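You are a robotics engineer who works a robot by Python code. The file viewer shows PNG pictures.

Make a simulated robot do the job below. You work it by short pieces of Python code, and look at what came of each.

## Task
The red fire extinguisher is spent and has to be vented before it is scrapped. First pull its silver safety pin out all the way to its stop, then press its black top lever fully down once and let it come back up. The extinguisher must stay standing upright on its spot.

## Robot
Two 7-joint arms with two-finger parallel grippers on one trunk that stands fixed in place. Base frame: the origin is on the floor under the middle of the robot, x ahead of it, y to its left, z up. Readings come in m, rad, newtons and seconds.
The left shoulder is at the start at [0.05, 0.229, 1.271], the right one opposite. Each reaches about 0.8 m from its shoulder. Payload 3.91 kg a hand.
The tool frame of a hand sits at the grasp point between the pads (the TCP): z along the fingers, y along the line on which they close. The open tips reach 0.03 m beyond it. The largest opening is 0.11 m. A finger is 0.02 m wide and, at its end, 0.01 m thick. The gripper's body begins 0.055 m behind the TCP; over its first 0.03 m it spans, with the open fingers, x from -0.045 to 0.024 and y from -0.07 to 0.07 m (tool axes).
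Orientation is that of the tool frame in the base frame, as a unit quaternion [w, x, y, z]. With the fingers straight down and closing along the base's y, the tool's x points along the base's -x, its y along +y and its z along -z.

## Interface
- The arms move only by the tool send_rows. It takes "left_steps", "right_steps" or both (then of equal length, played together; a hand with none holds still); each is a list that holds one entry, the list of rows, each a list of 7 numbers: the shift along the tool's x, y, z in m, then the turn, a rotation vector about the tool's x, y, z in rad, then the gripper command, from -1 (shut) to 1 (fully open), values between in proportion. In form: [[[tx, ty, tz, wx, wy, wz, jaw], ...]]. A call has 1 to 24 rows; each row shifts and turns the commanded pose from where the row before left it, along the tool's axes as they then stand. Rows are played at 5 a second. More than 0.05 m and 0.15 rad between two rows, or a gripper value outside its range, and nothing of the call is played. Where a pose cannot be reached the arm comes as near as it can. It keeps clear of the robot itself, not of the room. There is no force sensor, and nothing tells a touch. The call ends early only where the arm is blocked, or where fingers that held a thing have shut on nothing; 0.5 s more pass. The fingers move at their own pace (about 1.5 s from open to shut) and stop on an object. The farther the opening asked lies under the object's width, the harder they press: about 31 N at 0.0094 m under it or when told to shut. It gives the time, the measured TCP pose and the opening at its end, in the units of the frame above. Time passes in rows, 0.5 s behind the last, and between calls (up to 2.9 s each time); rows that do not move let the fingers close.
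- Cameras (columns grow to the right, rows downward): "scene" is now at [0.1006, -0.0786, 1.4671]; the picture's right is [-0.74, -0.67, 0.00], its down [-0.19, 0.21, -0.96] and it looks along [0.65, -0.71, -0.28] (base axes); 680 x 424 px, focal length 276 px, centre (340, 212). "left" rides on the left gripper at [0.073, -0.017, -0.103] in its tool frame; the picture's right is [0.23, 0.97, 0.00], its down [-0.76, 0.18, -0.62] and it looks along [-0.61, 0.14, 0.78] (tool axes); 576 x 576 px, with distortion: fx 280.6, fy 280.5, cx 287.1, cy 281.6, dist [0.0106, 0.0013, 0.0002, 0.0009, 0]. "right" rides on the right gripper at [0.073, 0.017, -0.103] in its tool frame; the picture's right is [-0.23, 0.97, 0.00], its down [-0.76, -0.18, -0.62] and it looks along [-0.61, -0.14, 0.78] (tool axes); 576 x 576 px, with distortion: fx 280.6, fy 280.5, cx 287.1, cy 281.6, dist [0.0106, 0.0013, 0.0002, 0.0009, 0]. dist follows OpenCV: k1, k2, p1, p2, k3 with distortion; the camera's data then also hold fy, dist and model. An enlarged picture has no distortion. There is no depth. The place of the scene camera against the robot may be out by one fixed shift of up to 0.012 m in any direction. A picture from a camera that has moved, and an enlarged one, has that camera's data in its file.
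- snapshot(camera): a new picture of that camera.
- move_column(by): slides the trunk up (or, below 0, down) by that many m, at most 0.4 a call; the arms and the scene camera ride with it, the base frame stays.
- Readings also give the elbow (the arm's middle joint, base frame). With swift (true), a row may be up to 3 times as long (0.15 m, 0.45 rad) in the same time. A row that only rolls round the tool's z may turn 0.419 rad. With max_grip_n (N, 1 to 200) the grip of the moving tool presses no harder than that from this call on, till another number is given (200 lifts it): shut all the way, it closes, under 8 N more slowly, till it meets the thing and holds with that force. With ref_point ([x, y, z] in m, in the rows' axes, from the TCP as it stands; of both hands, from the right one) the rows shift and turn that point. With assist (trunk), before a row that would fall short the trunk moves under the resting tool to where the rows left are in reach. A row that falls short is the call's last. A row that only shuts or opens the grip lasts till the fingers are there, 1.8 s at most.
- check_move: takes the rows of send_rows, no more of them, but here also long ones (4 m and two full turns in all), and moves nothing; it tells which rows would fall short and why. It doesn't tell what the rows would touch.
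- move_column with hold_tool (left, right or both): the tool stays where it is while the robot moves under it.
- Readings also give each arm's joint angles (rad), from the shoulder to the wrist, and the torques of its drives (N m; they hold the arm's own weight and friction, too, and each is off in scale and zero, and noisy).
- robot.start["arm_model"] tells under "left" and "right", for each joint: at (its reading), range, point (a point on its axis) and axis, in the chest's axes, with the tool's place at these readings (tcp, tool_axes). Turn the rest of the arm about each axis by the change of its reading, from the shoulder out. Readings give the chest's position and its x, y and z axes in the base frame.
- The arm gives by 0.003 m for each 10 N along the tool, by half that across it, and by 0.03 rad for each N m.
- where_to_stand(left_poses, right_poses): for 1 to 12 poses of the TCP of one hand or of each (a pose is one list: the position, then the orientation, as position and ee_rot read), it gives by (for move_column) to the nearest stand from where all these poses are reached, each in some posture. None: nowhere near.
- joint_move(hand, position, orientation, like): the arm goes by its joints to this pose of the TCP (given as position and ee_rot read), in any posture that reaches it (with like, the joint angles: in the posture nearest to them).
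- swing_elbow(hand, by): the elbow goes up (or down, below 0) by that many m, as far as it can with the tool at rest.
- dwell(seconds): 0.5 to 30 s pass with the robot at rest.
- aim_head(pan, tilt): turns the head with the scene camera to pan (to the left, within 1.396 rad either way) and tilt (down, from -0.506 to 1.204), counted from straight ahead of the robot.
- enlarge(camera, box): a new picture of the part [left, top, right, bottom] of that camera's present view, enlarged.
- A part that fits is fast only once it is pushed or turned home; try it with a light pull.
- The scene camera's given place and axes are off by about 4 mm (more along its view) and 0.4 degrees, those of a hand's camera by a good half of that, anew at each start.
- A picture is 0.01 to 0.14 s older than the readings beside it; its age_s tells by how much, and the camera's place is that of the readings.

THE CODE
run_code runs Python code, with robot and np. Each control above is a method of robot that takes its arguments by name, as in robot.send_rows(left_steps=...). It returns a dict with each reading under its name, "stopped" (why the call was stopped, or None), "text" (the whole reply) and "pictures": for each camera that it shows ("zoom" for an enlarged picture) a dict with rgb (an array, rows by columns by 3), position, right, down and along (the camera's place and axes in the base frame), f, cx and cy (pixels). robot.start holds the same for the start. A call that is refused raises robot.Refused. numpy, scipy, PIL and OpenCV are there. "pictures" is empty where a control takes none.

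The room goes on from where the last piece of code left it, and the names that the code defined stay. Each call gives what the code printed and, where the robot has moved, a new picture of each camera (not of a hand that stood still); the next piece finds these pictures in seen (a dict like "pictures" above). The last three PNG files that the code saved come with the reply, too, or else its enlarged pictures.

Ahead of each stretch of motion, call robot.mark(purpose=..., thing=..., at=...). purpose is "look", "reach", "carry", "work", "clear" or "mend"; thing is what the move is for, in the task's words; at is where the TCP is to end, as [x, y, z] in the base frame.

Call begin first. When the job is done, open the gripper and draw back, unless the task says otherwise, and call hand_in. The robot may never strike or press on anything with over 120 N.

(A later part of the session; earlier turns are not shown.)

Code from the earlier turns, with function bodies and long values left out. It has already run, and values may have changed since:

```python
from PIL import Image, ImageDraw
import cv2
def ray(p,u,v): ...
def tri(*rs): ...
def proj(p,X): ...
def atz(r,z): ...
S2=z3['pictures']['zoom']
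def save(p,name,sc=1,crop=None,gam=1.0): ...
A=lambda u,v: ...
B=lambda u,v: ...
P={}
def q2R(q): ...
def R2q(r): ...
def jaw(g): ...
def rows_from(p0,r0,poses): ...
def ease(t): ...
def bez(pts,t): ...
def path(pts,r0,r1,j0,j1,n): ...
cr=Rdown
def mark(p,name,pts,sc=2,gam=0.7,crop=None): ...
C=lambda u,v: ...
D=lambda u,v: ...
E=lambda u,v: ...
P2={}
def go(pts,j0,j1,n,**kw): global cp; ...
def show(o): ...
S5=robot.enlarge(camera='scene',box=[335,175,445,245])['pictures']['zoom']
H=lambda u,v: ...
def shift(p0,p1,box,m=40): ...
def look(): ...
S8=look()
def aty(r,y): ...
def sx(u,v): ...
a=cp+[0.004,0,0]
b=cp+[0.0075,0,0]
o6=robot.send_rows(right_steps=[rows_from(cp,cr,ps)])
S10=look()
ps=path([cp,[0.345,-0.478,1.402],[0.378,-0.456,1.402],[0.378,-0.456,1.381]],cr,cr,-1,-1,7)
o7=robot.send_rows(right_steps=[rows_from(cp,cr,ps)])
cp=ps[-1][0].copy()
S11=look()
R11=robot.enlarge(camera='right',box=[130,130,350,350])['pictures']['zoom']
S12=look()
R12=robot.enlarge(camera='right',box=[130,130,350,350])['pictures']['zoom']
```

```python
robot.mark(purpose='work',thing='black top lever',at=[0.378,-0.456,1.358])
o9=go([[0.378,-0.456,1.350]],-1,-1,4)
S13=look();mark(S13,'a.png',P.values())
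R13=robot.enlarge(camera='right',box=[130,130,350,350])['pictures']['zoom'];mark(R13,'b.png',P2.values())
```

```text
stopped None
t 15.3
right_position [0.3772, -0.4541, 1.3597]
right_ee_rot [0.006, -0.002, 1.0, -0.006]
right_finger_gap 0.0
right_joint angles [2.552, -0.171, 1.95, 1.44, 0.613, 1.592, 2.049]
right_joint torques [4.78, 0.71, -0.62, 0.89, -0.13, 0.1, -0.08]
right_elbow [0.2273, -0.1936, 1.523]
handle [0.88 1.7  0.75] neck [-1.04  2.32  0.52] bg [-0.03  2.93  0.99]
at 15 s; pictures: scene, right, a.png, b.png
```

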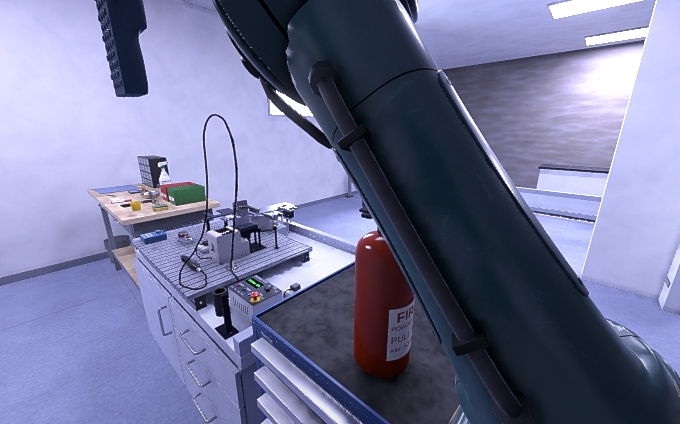

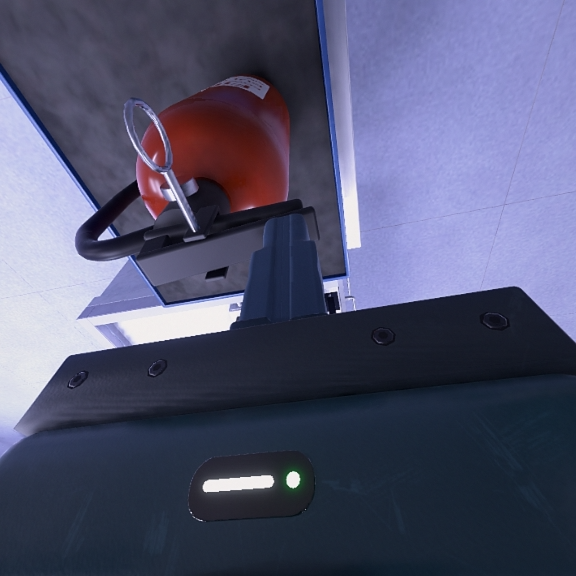

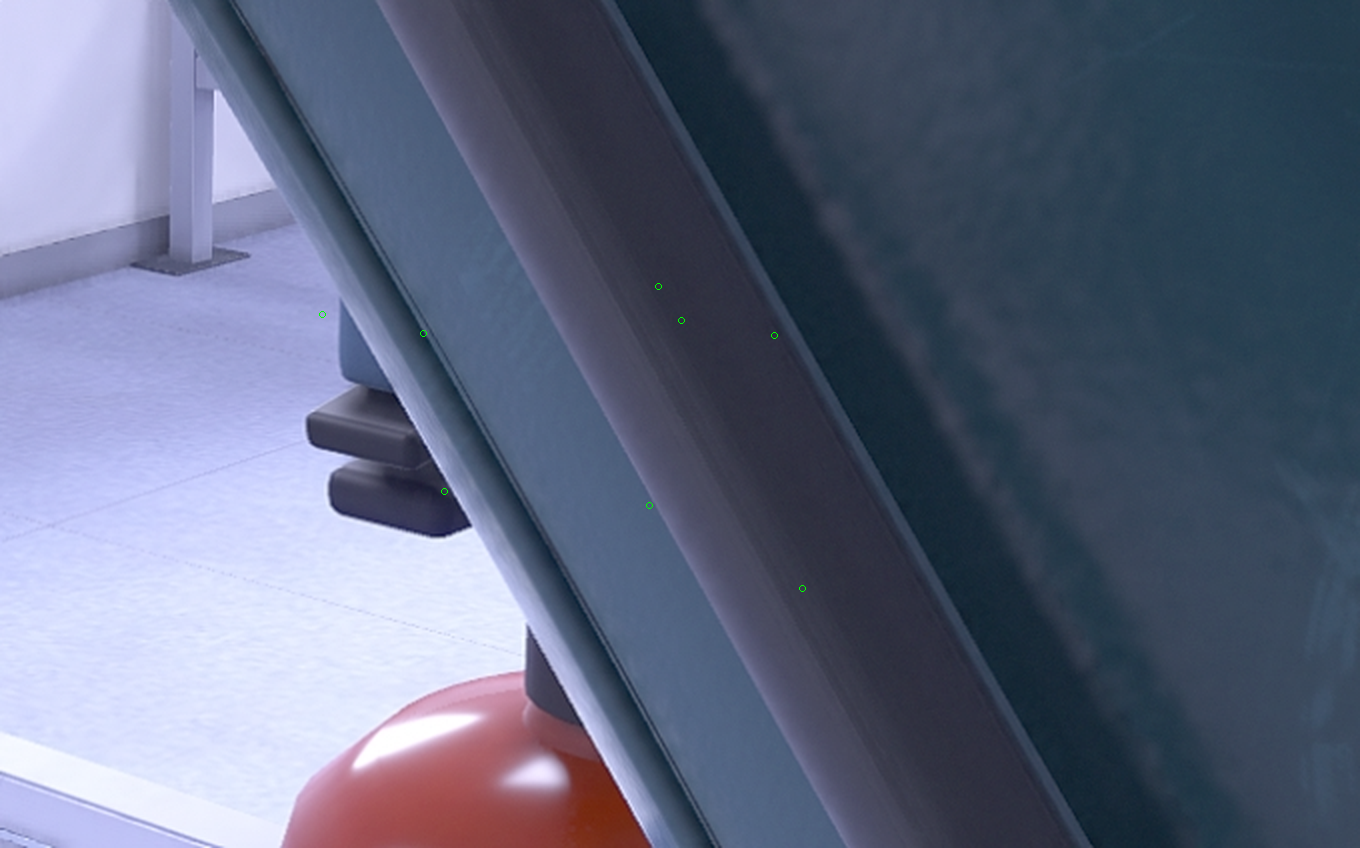

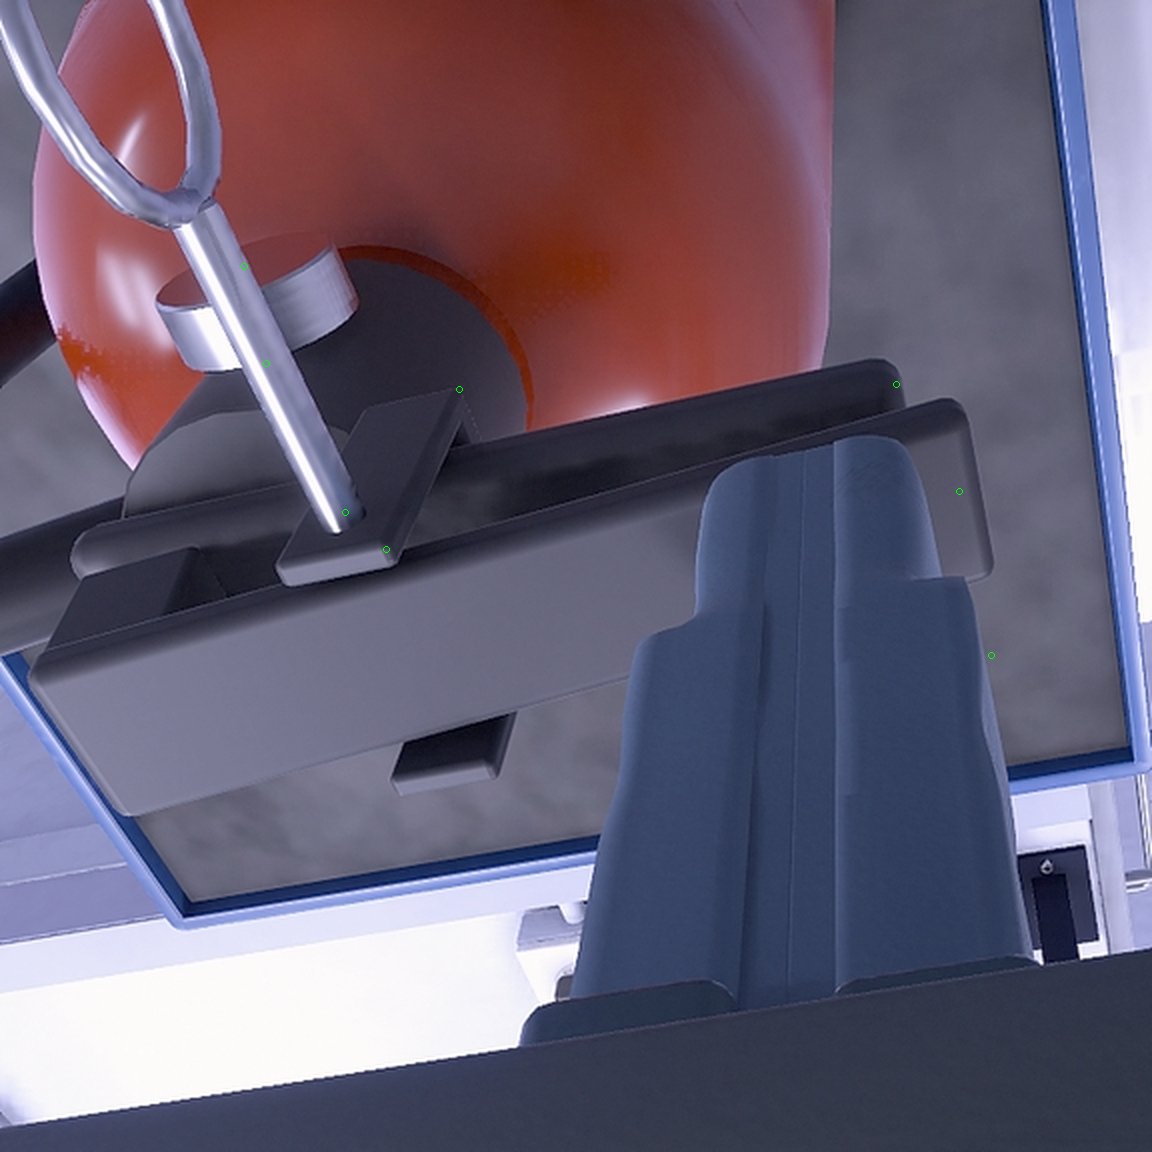

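```python
robot.mark(purpose='work',thing='black top lever',at=[0.378,-0.456,1.356])
o10=go([[0.378,-0.456,1.343]],-1,-1,4)
S14=look();mark(S14,'a.png',P.values())
R14=robot.enlarge(camera='right',box=[130,130,350,350])['pictures']['zoom'];mark(R14,'b.png',P2.values())
ims=[]
for S in (S11,S12,S13,S14):
    a=(255*(S['rgb']/255.)**0.55).astype(np.uint8)[135:285,140:240]
    ims.append(cv2.resize(a,None,fx=4,fy=4,interpolation=cv2.INTER_CUBIC))
Image.fromarray(np.hstack(ims)).save('c.png')
```

```text
stopped None
t 16.3
right_position [0.3771, -0.4538, 1.3596]
right_ee_rot [0.007, -0.002, 1.0, -0.009]
right_finger_gap 0.0
right_joint angles [2.548, -0.176, 1.946, 1.442, 0.614, 1.585, 2.047]
right_joint torques [-1.32, 2.25, 2.18, 3.35, 0.35, 0.23, -0.06]
right_elbow [0.2317, -0.1907, 1.5221]
handle [-0.7   2.99  0.68] neck [-6.81  4.59  0.47] bg [-0.06  4.86  0.99]
at 16 s; pictures: scene, a.png, b.png, c.png
```

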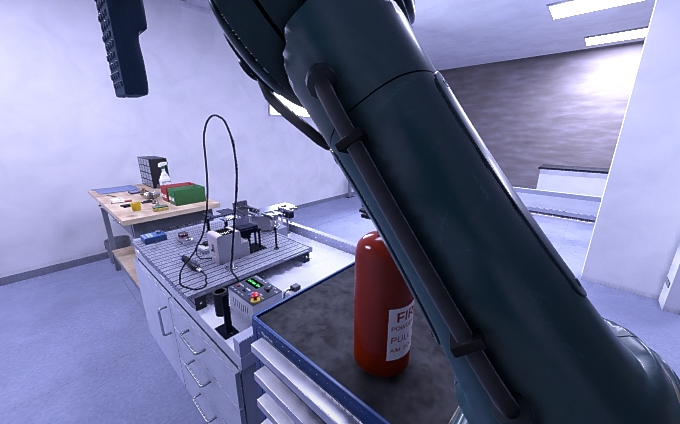

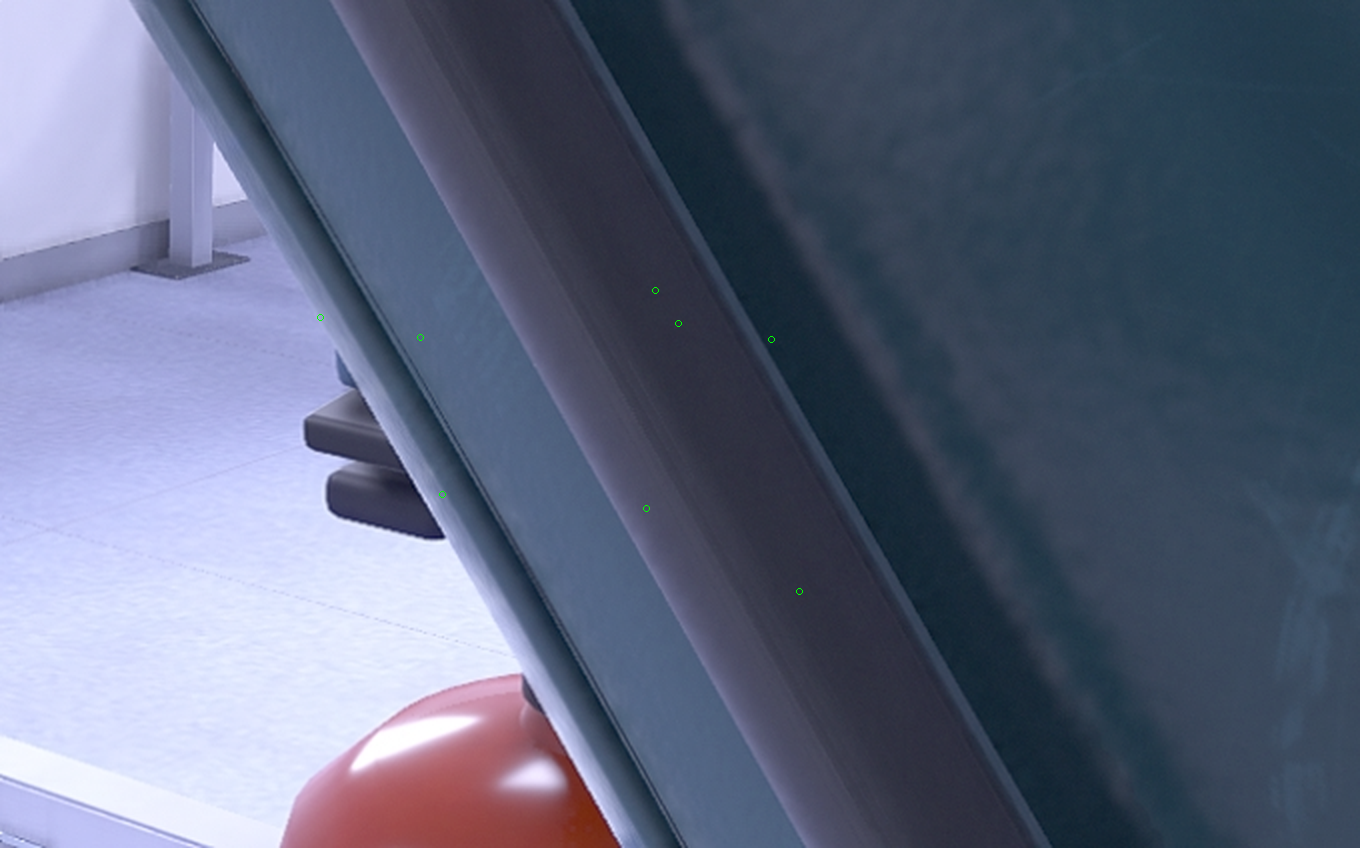

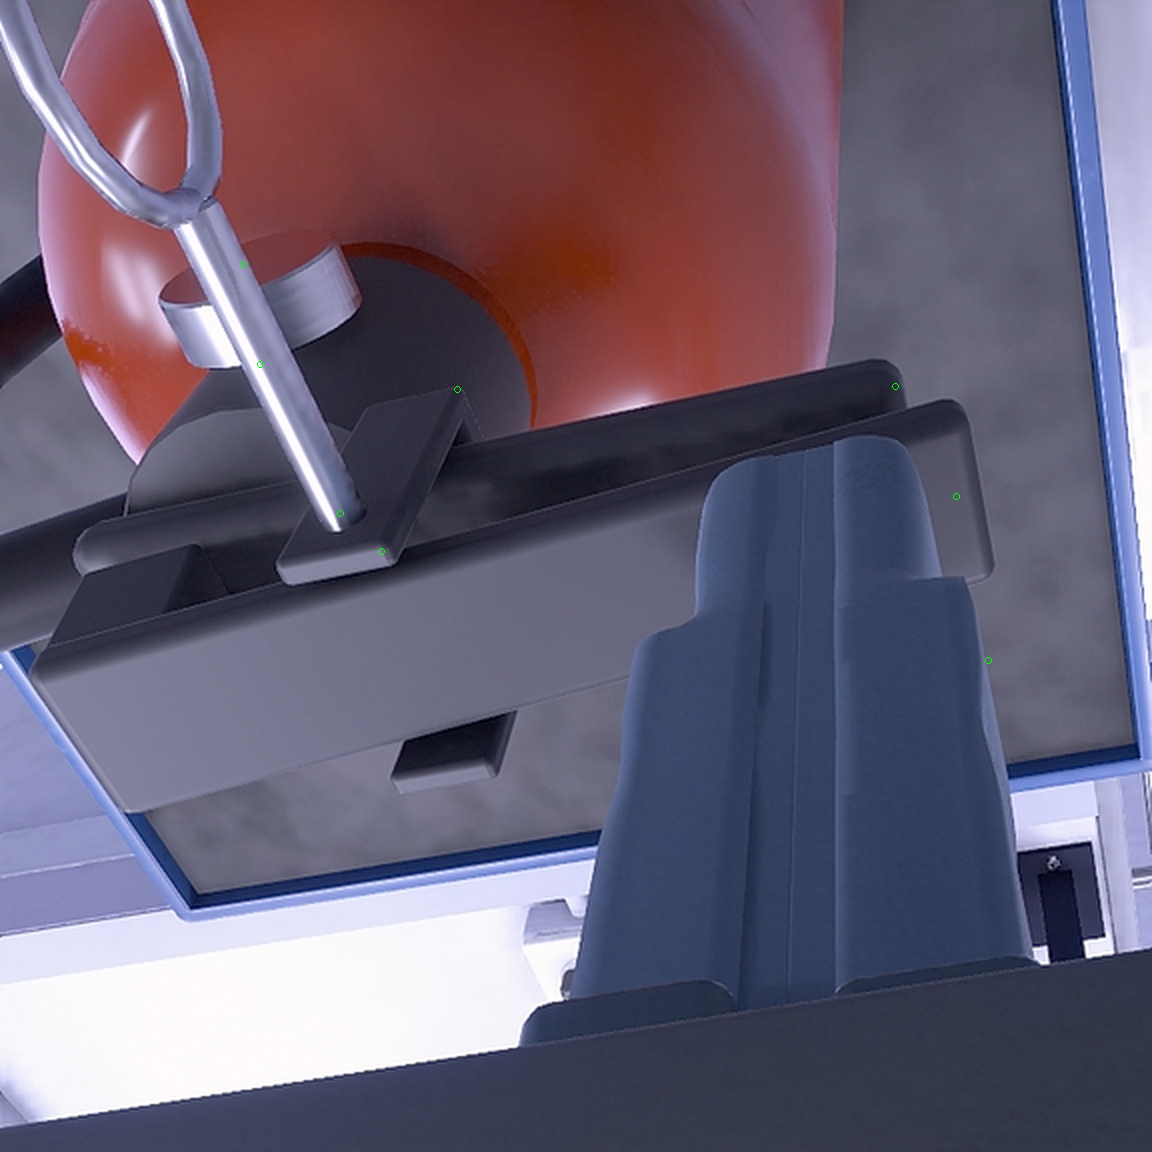

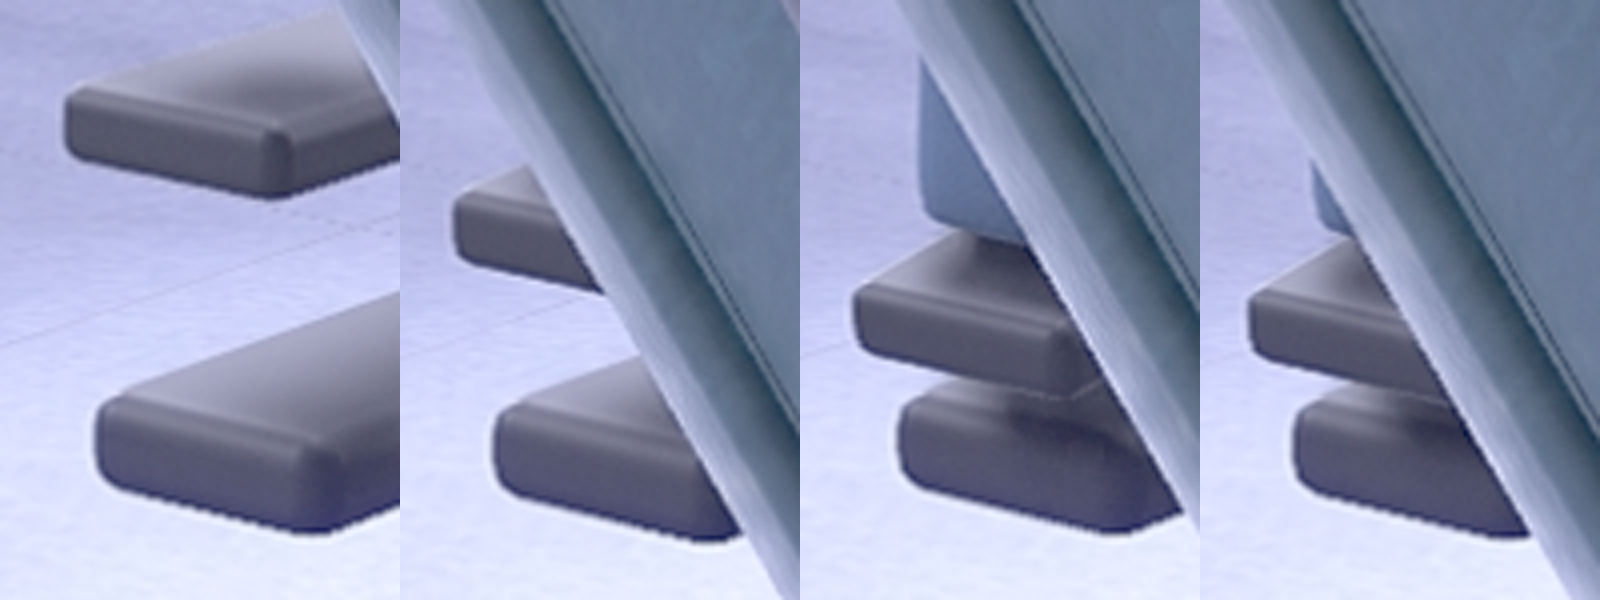

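```python
end=np.array([0.32,-0.46,1.49])
robot.mark(purpose='clear',thing='black top lever',at=end.tolist())
ps=[(np.array([0.378,-0.456,z]),cr,-1) for z in (1.349,1.356,1.363,1.371,1.381,1.394)]
a=ps[-1][0]
for i,t in enumerate((0.17,0.36,0.55,0.73,0.88,0.97,1.0)):
    ps.append((bez([a,[0.378,-0.456,1.45],end],t),cr,-1+2*(i+1)/7))
rows=rows_from(cp,cr,ps)
c=robot.check_move(right_steps=[rows]);print(c['text'])
if 'every row' in c['text']:
    o11=robot.send_rows(right_steps=[rows]);cp=end;show(o11)
    S15=look();mark(S15,'a.png',P.values())
    print('post',shift(S10,S15,(315,128,355,175),15),'ring',shift(S10,S15,(425,130,525,235),15),'lever',shift(S10,S15,(150,145,250,190),15))
    Sb=robot.enlarge(camera='scene',box=[300,180,480,400])['pictures']['zoom'];save(Sb,'b.png')
    print('base',shift(S2,Sb,(262,320,390,392)),'cart',shift(S2,Sb,(65,245,130,320)))
```

```text
every row is in reach
stopped None
t 19.2
right_position [0.3181, -0.4598, 1.4904]
right_ee_rot [0.002, -0.001, 1.0, -0.001]
right_finger_gap 0.1098
right_joint angles [2.717, -0.077, 1.84, 1.103, 0.471, 1.95, 2.051]
right_joint torques [10.93, -2.17, -2.66, -3.49, -0.08, 0.09, -0.05]
right_elbow [0.1823, -0.2261, 1.5491]
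handle [0.34 1.99 1.  ] neck [-0.35  1.52  0.99] bg [0.05 0.15 0.99]
post [-0.12  1.56  0.96] ring [-0.06  1.75  0.98] lever [-0.14  1.71  0.99]
base [0.36 0.31 0.99] cart [ 0.17 -0.03  0.98]
at 19 s; pictures: scene, right, a.png, b.png
```

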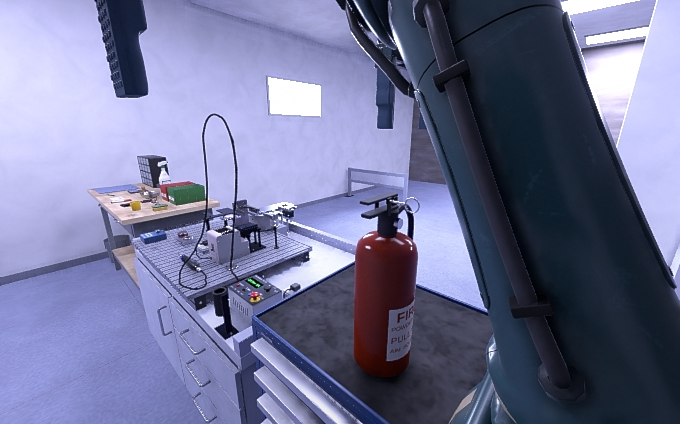

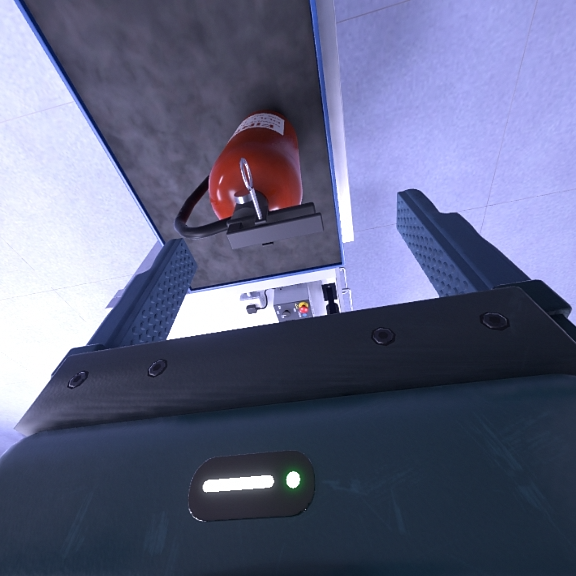

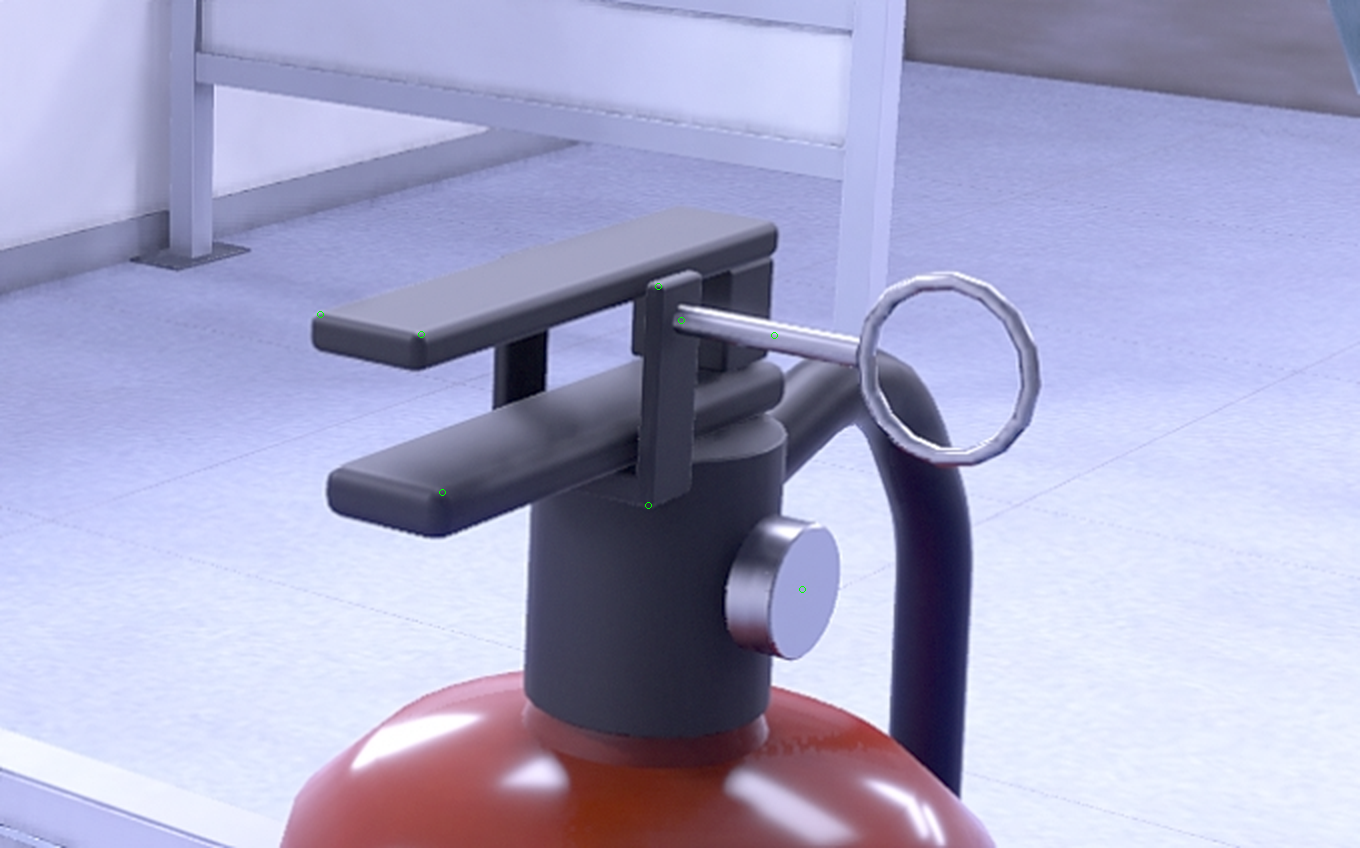

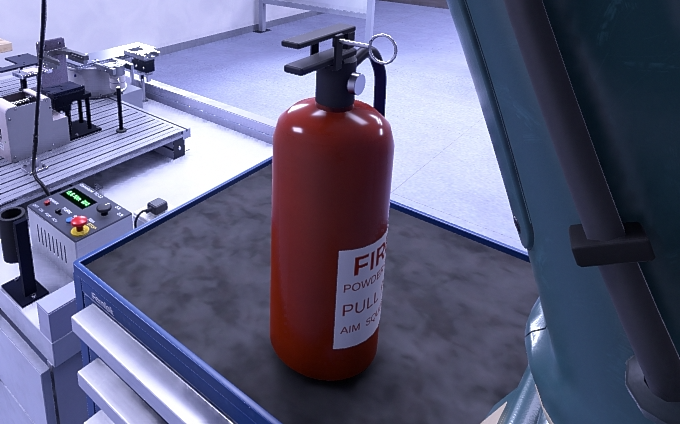

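Request:
hand_in()

```text
Handed in.
```

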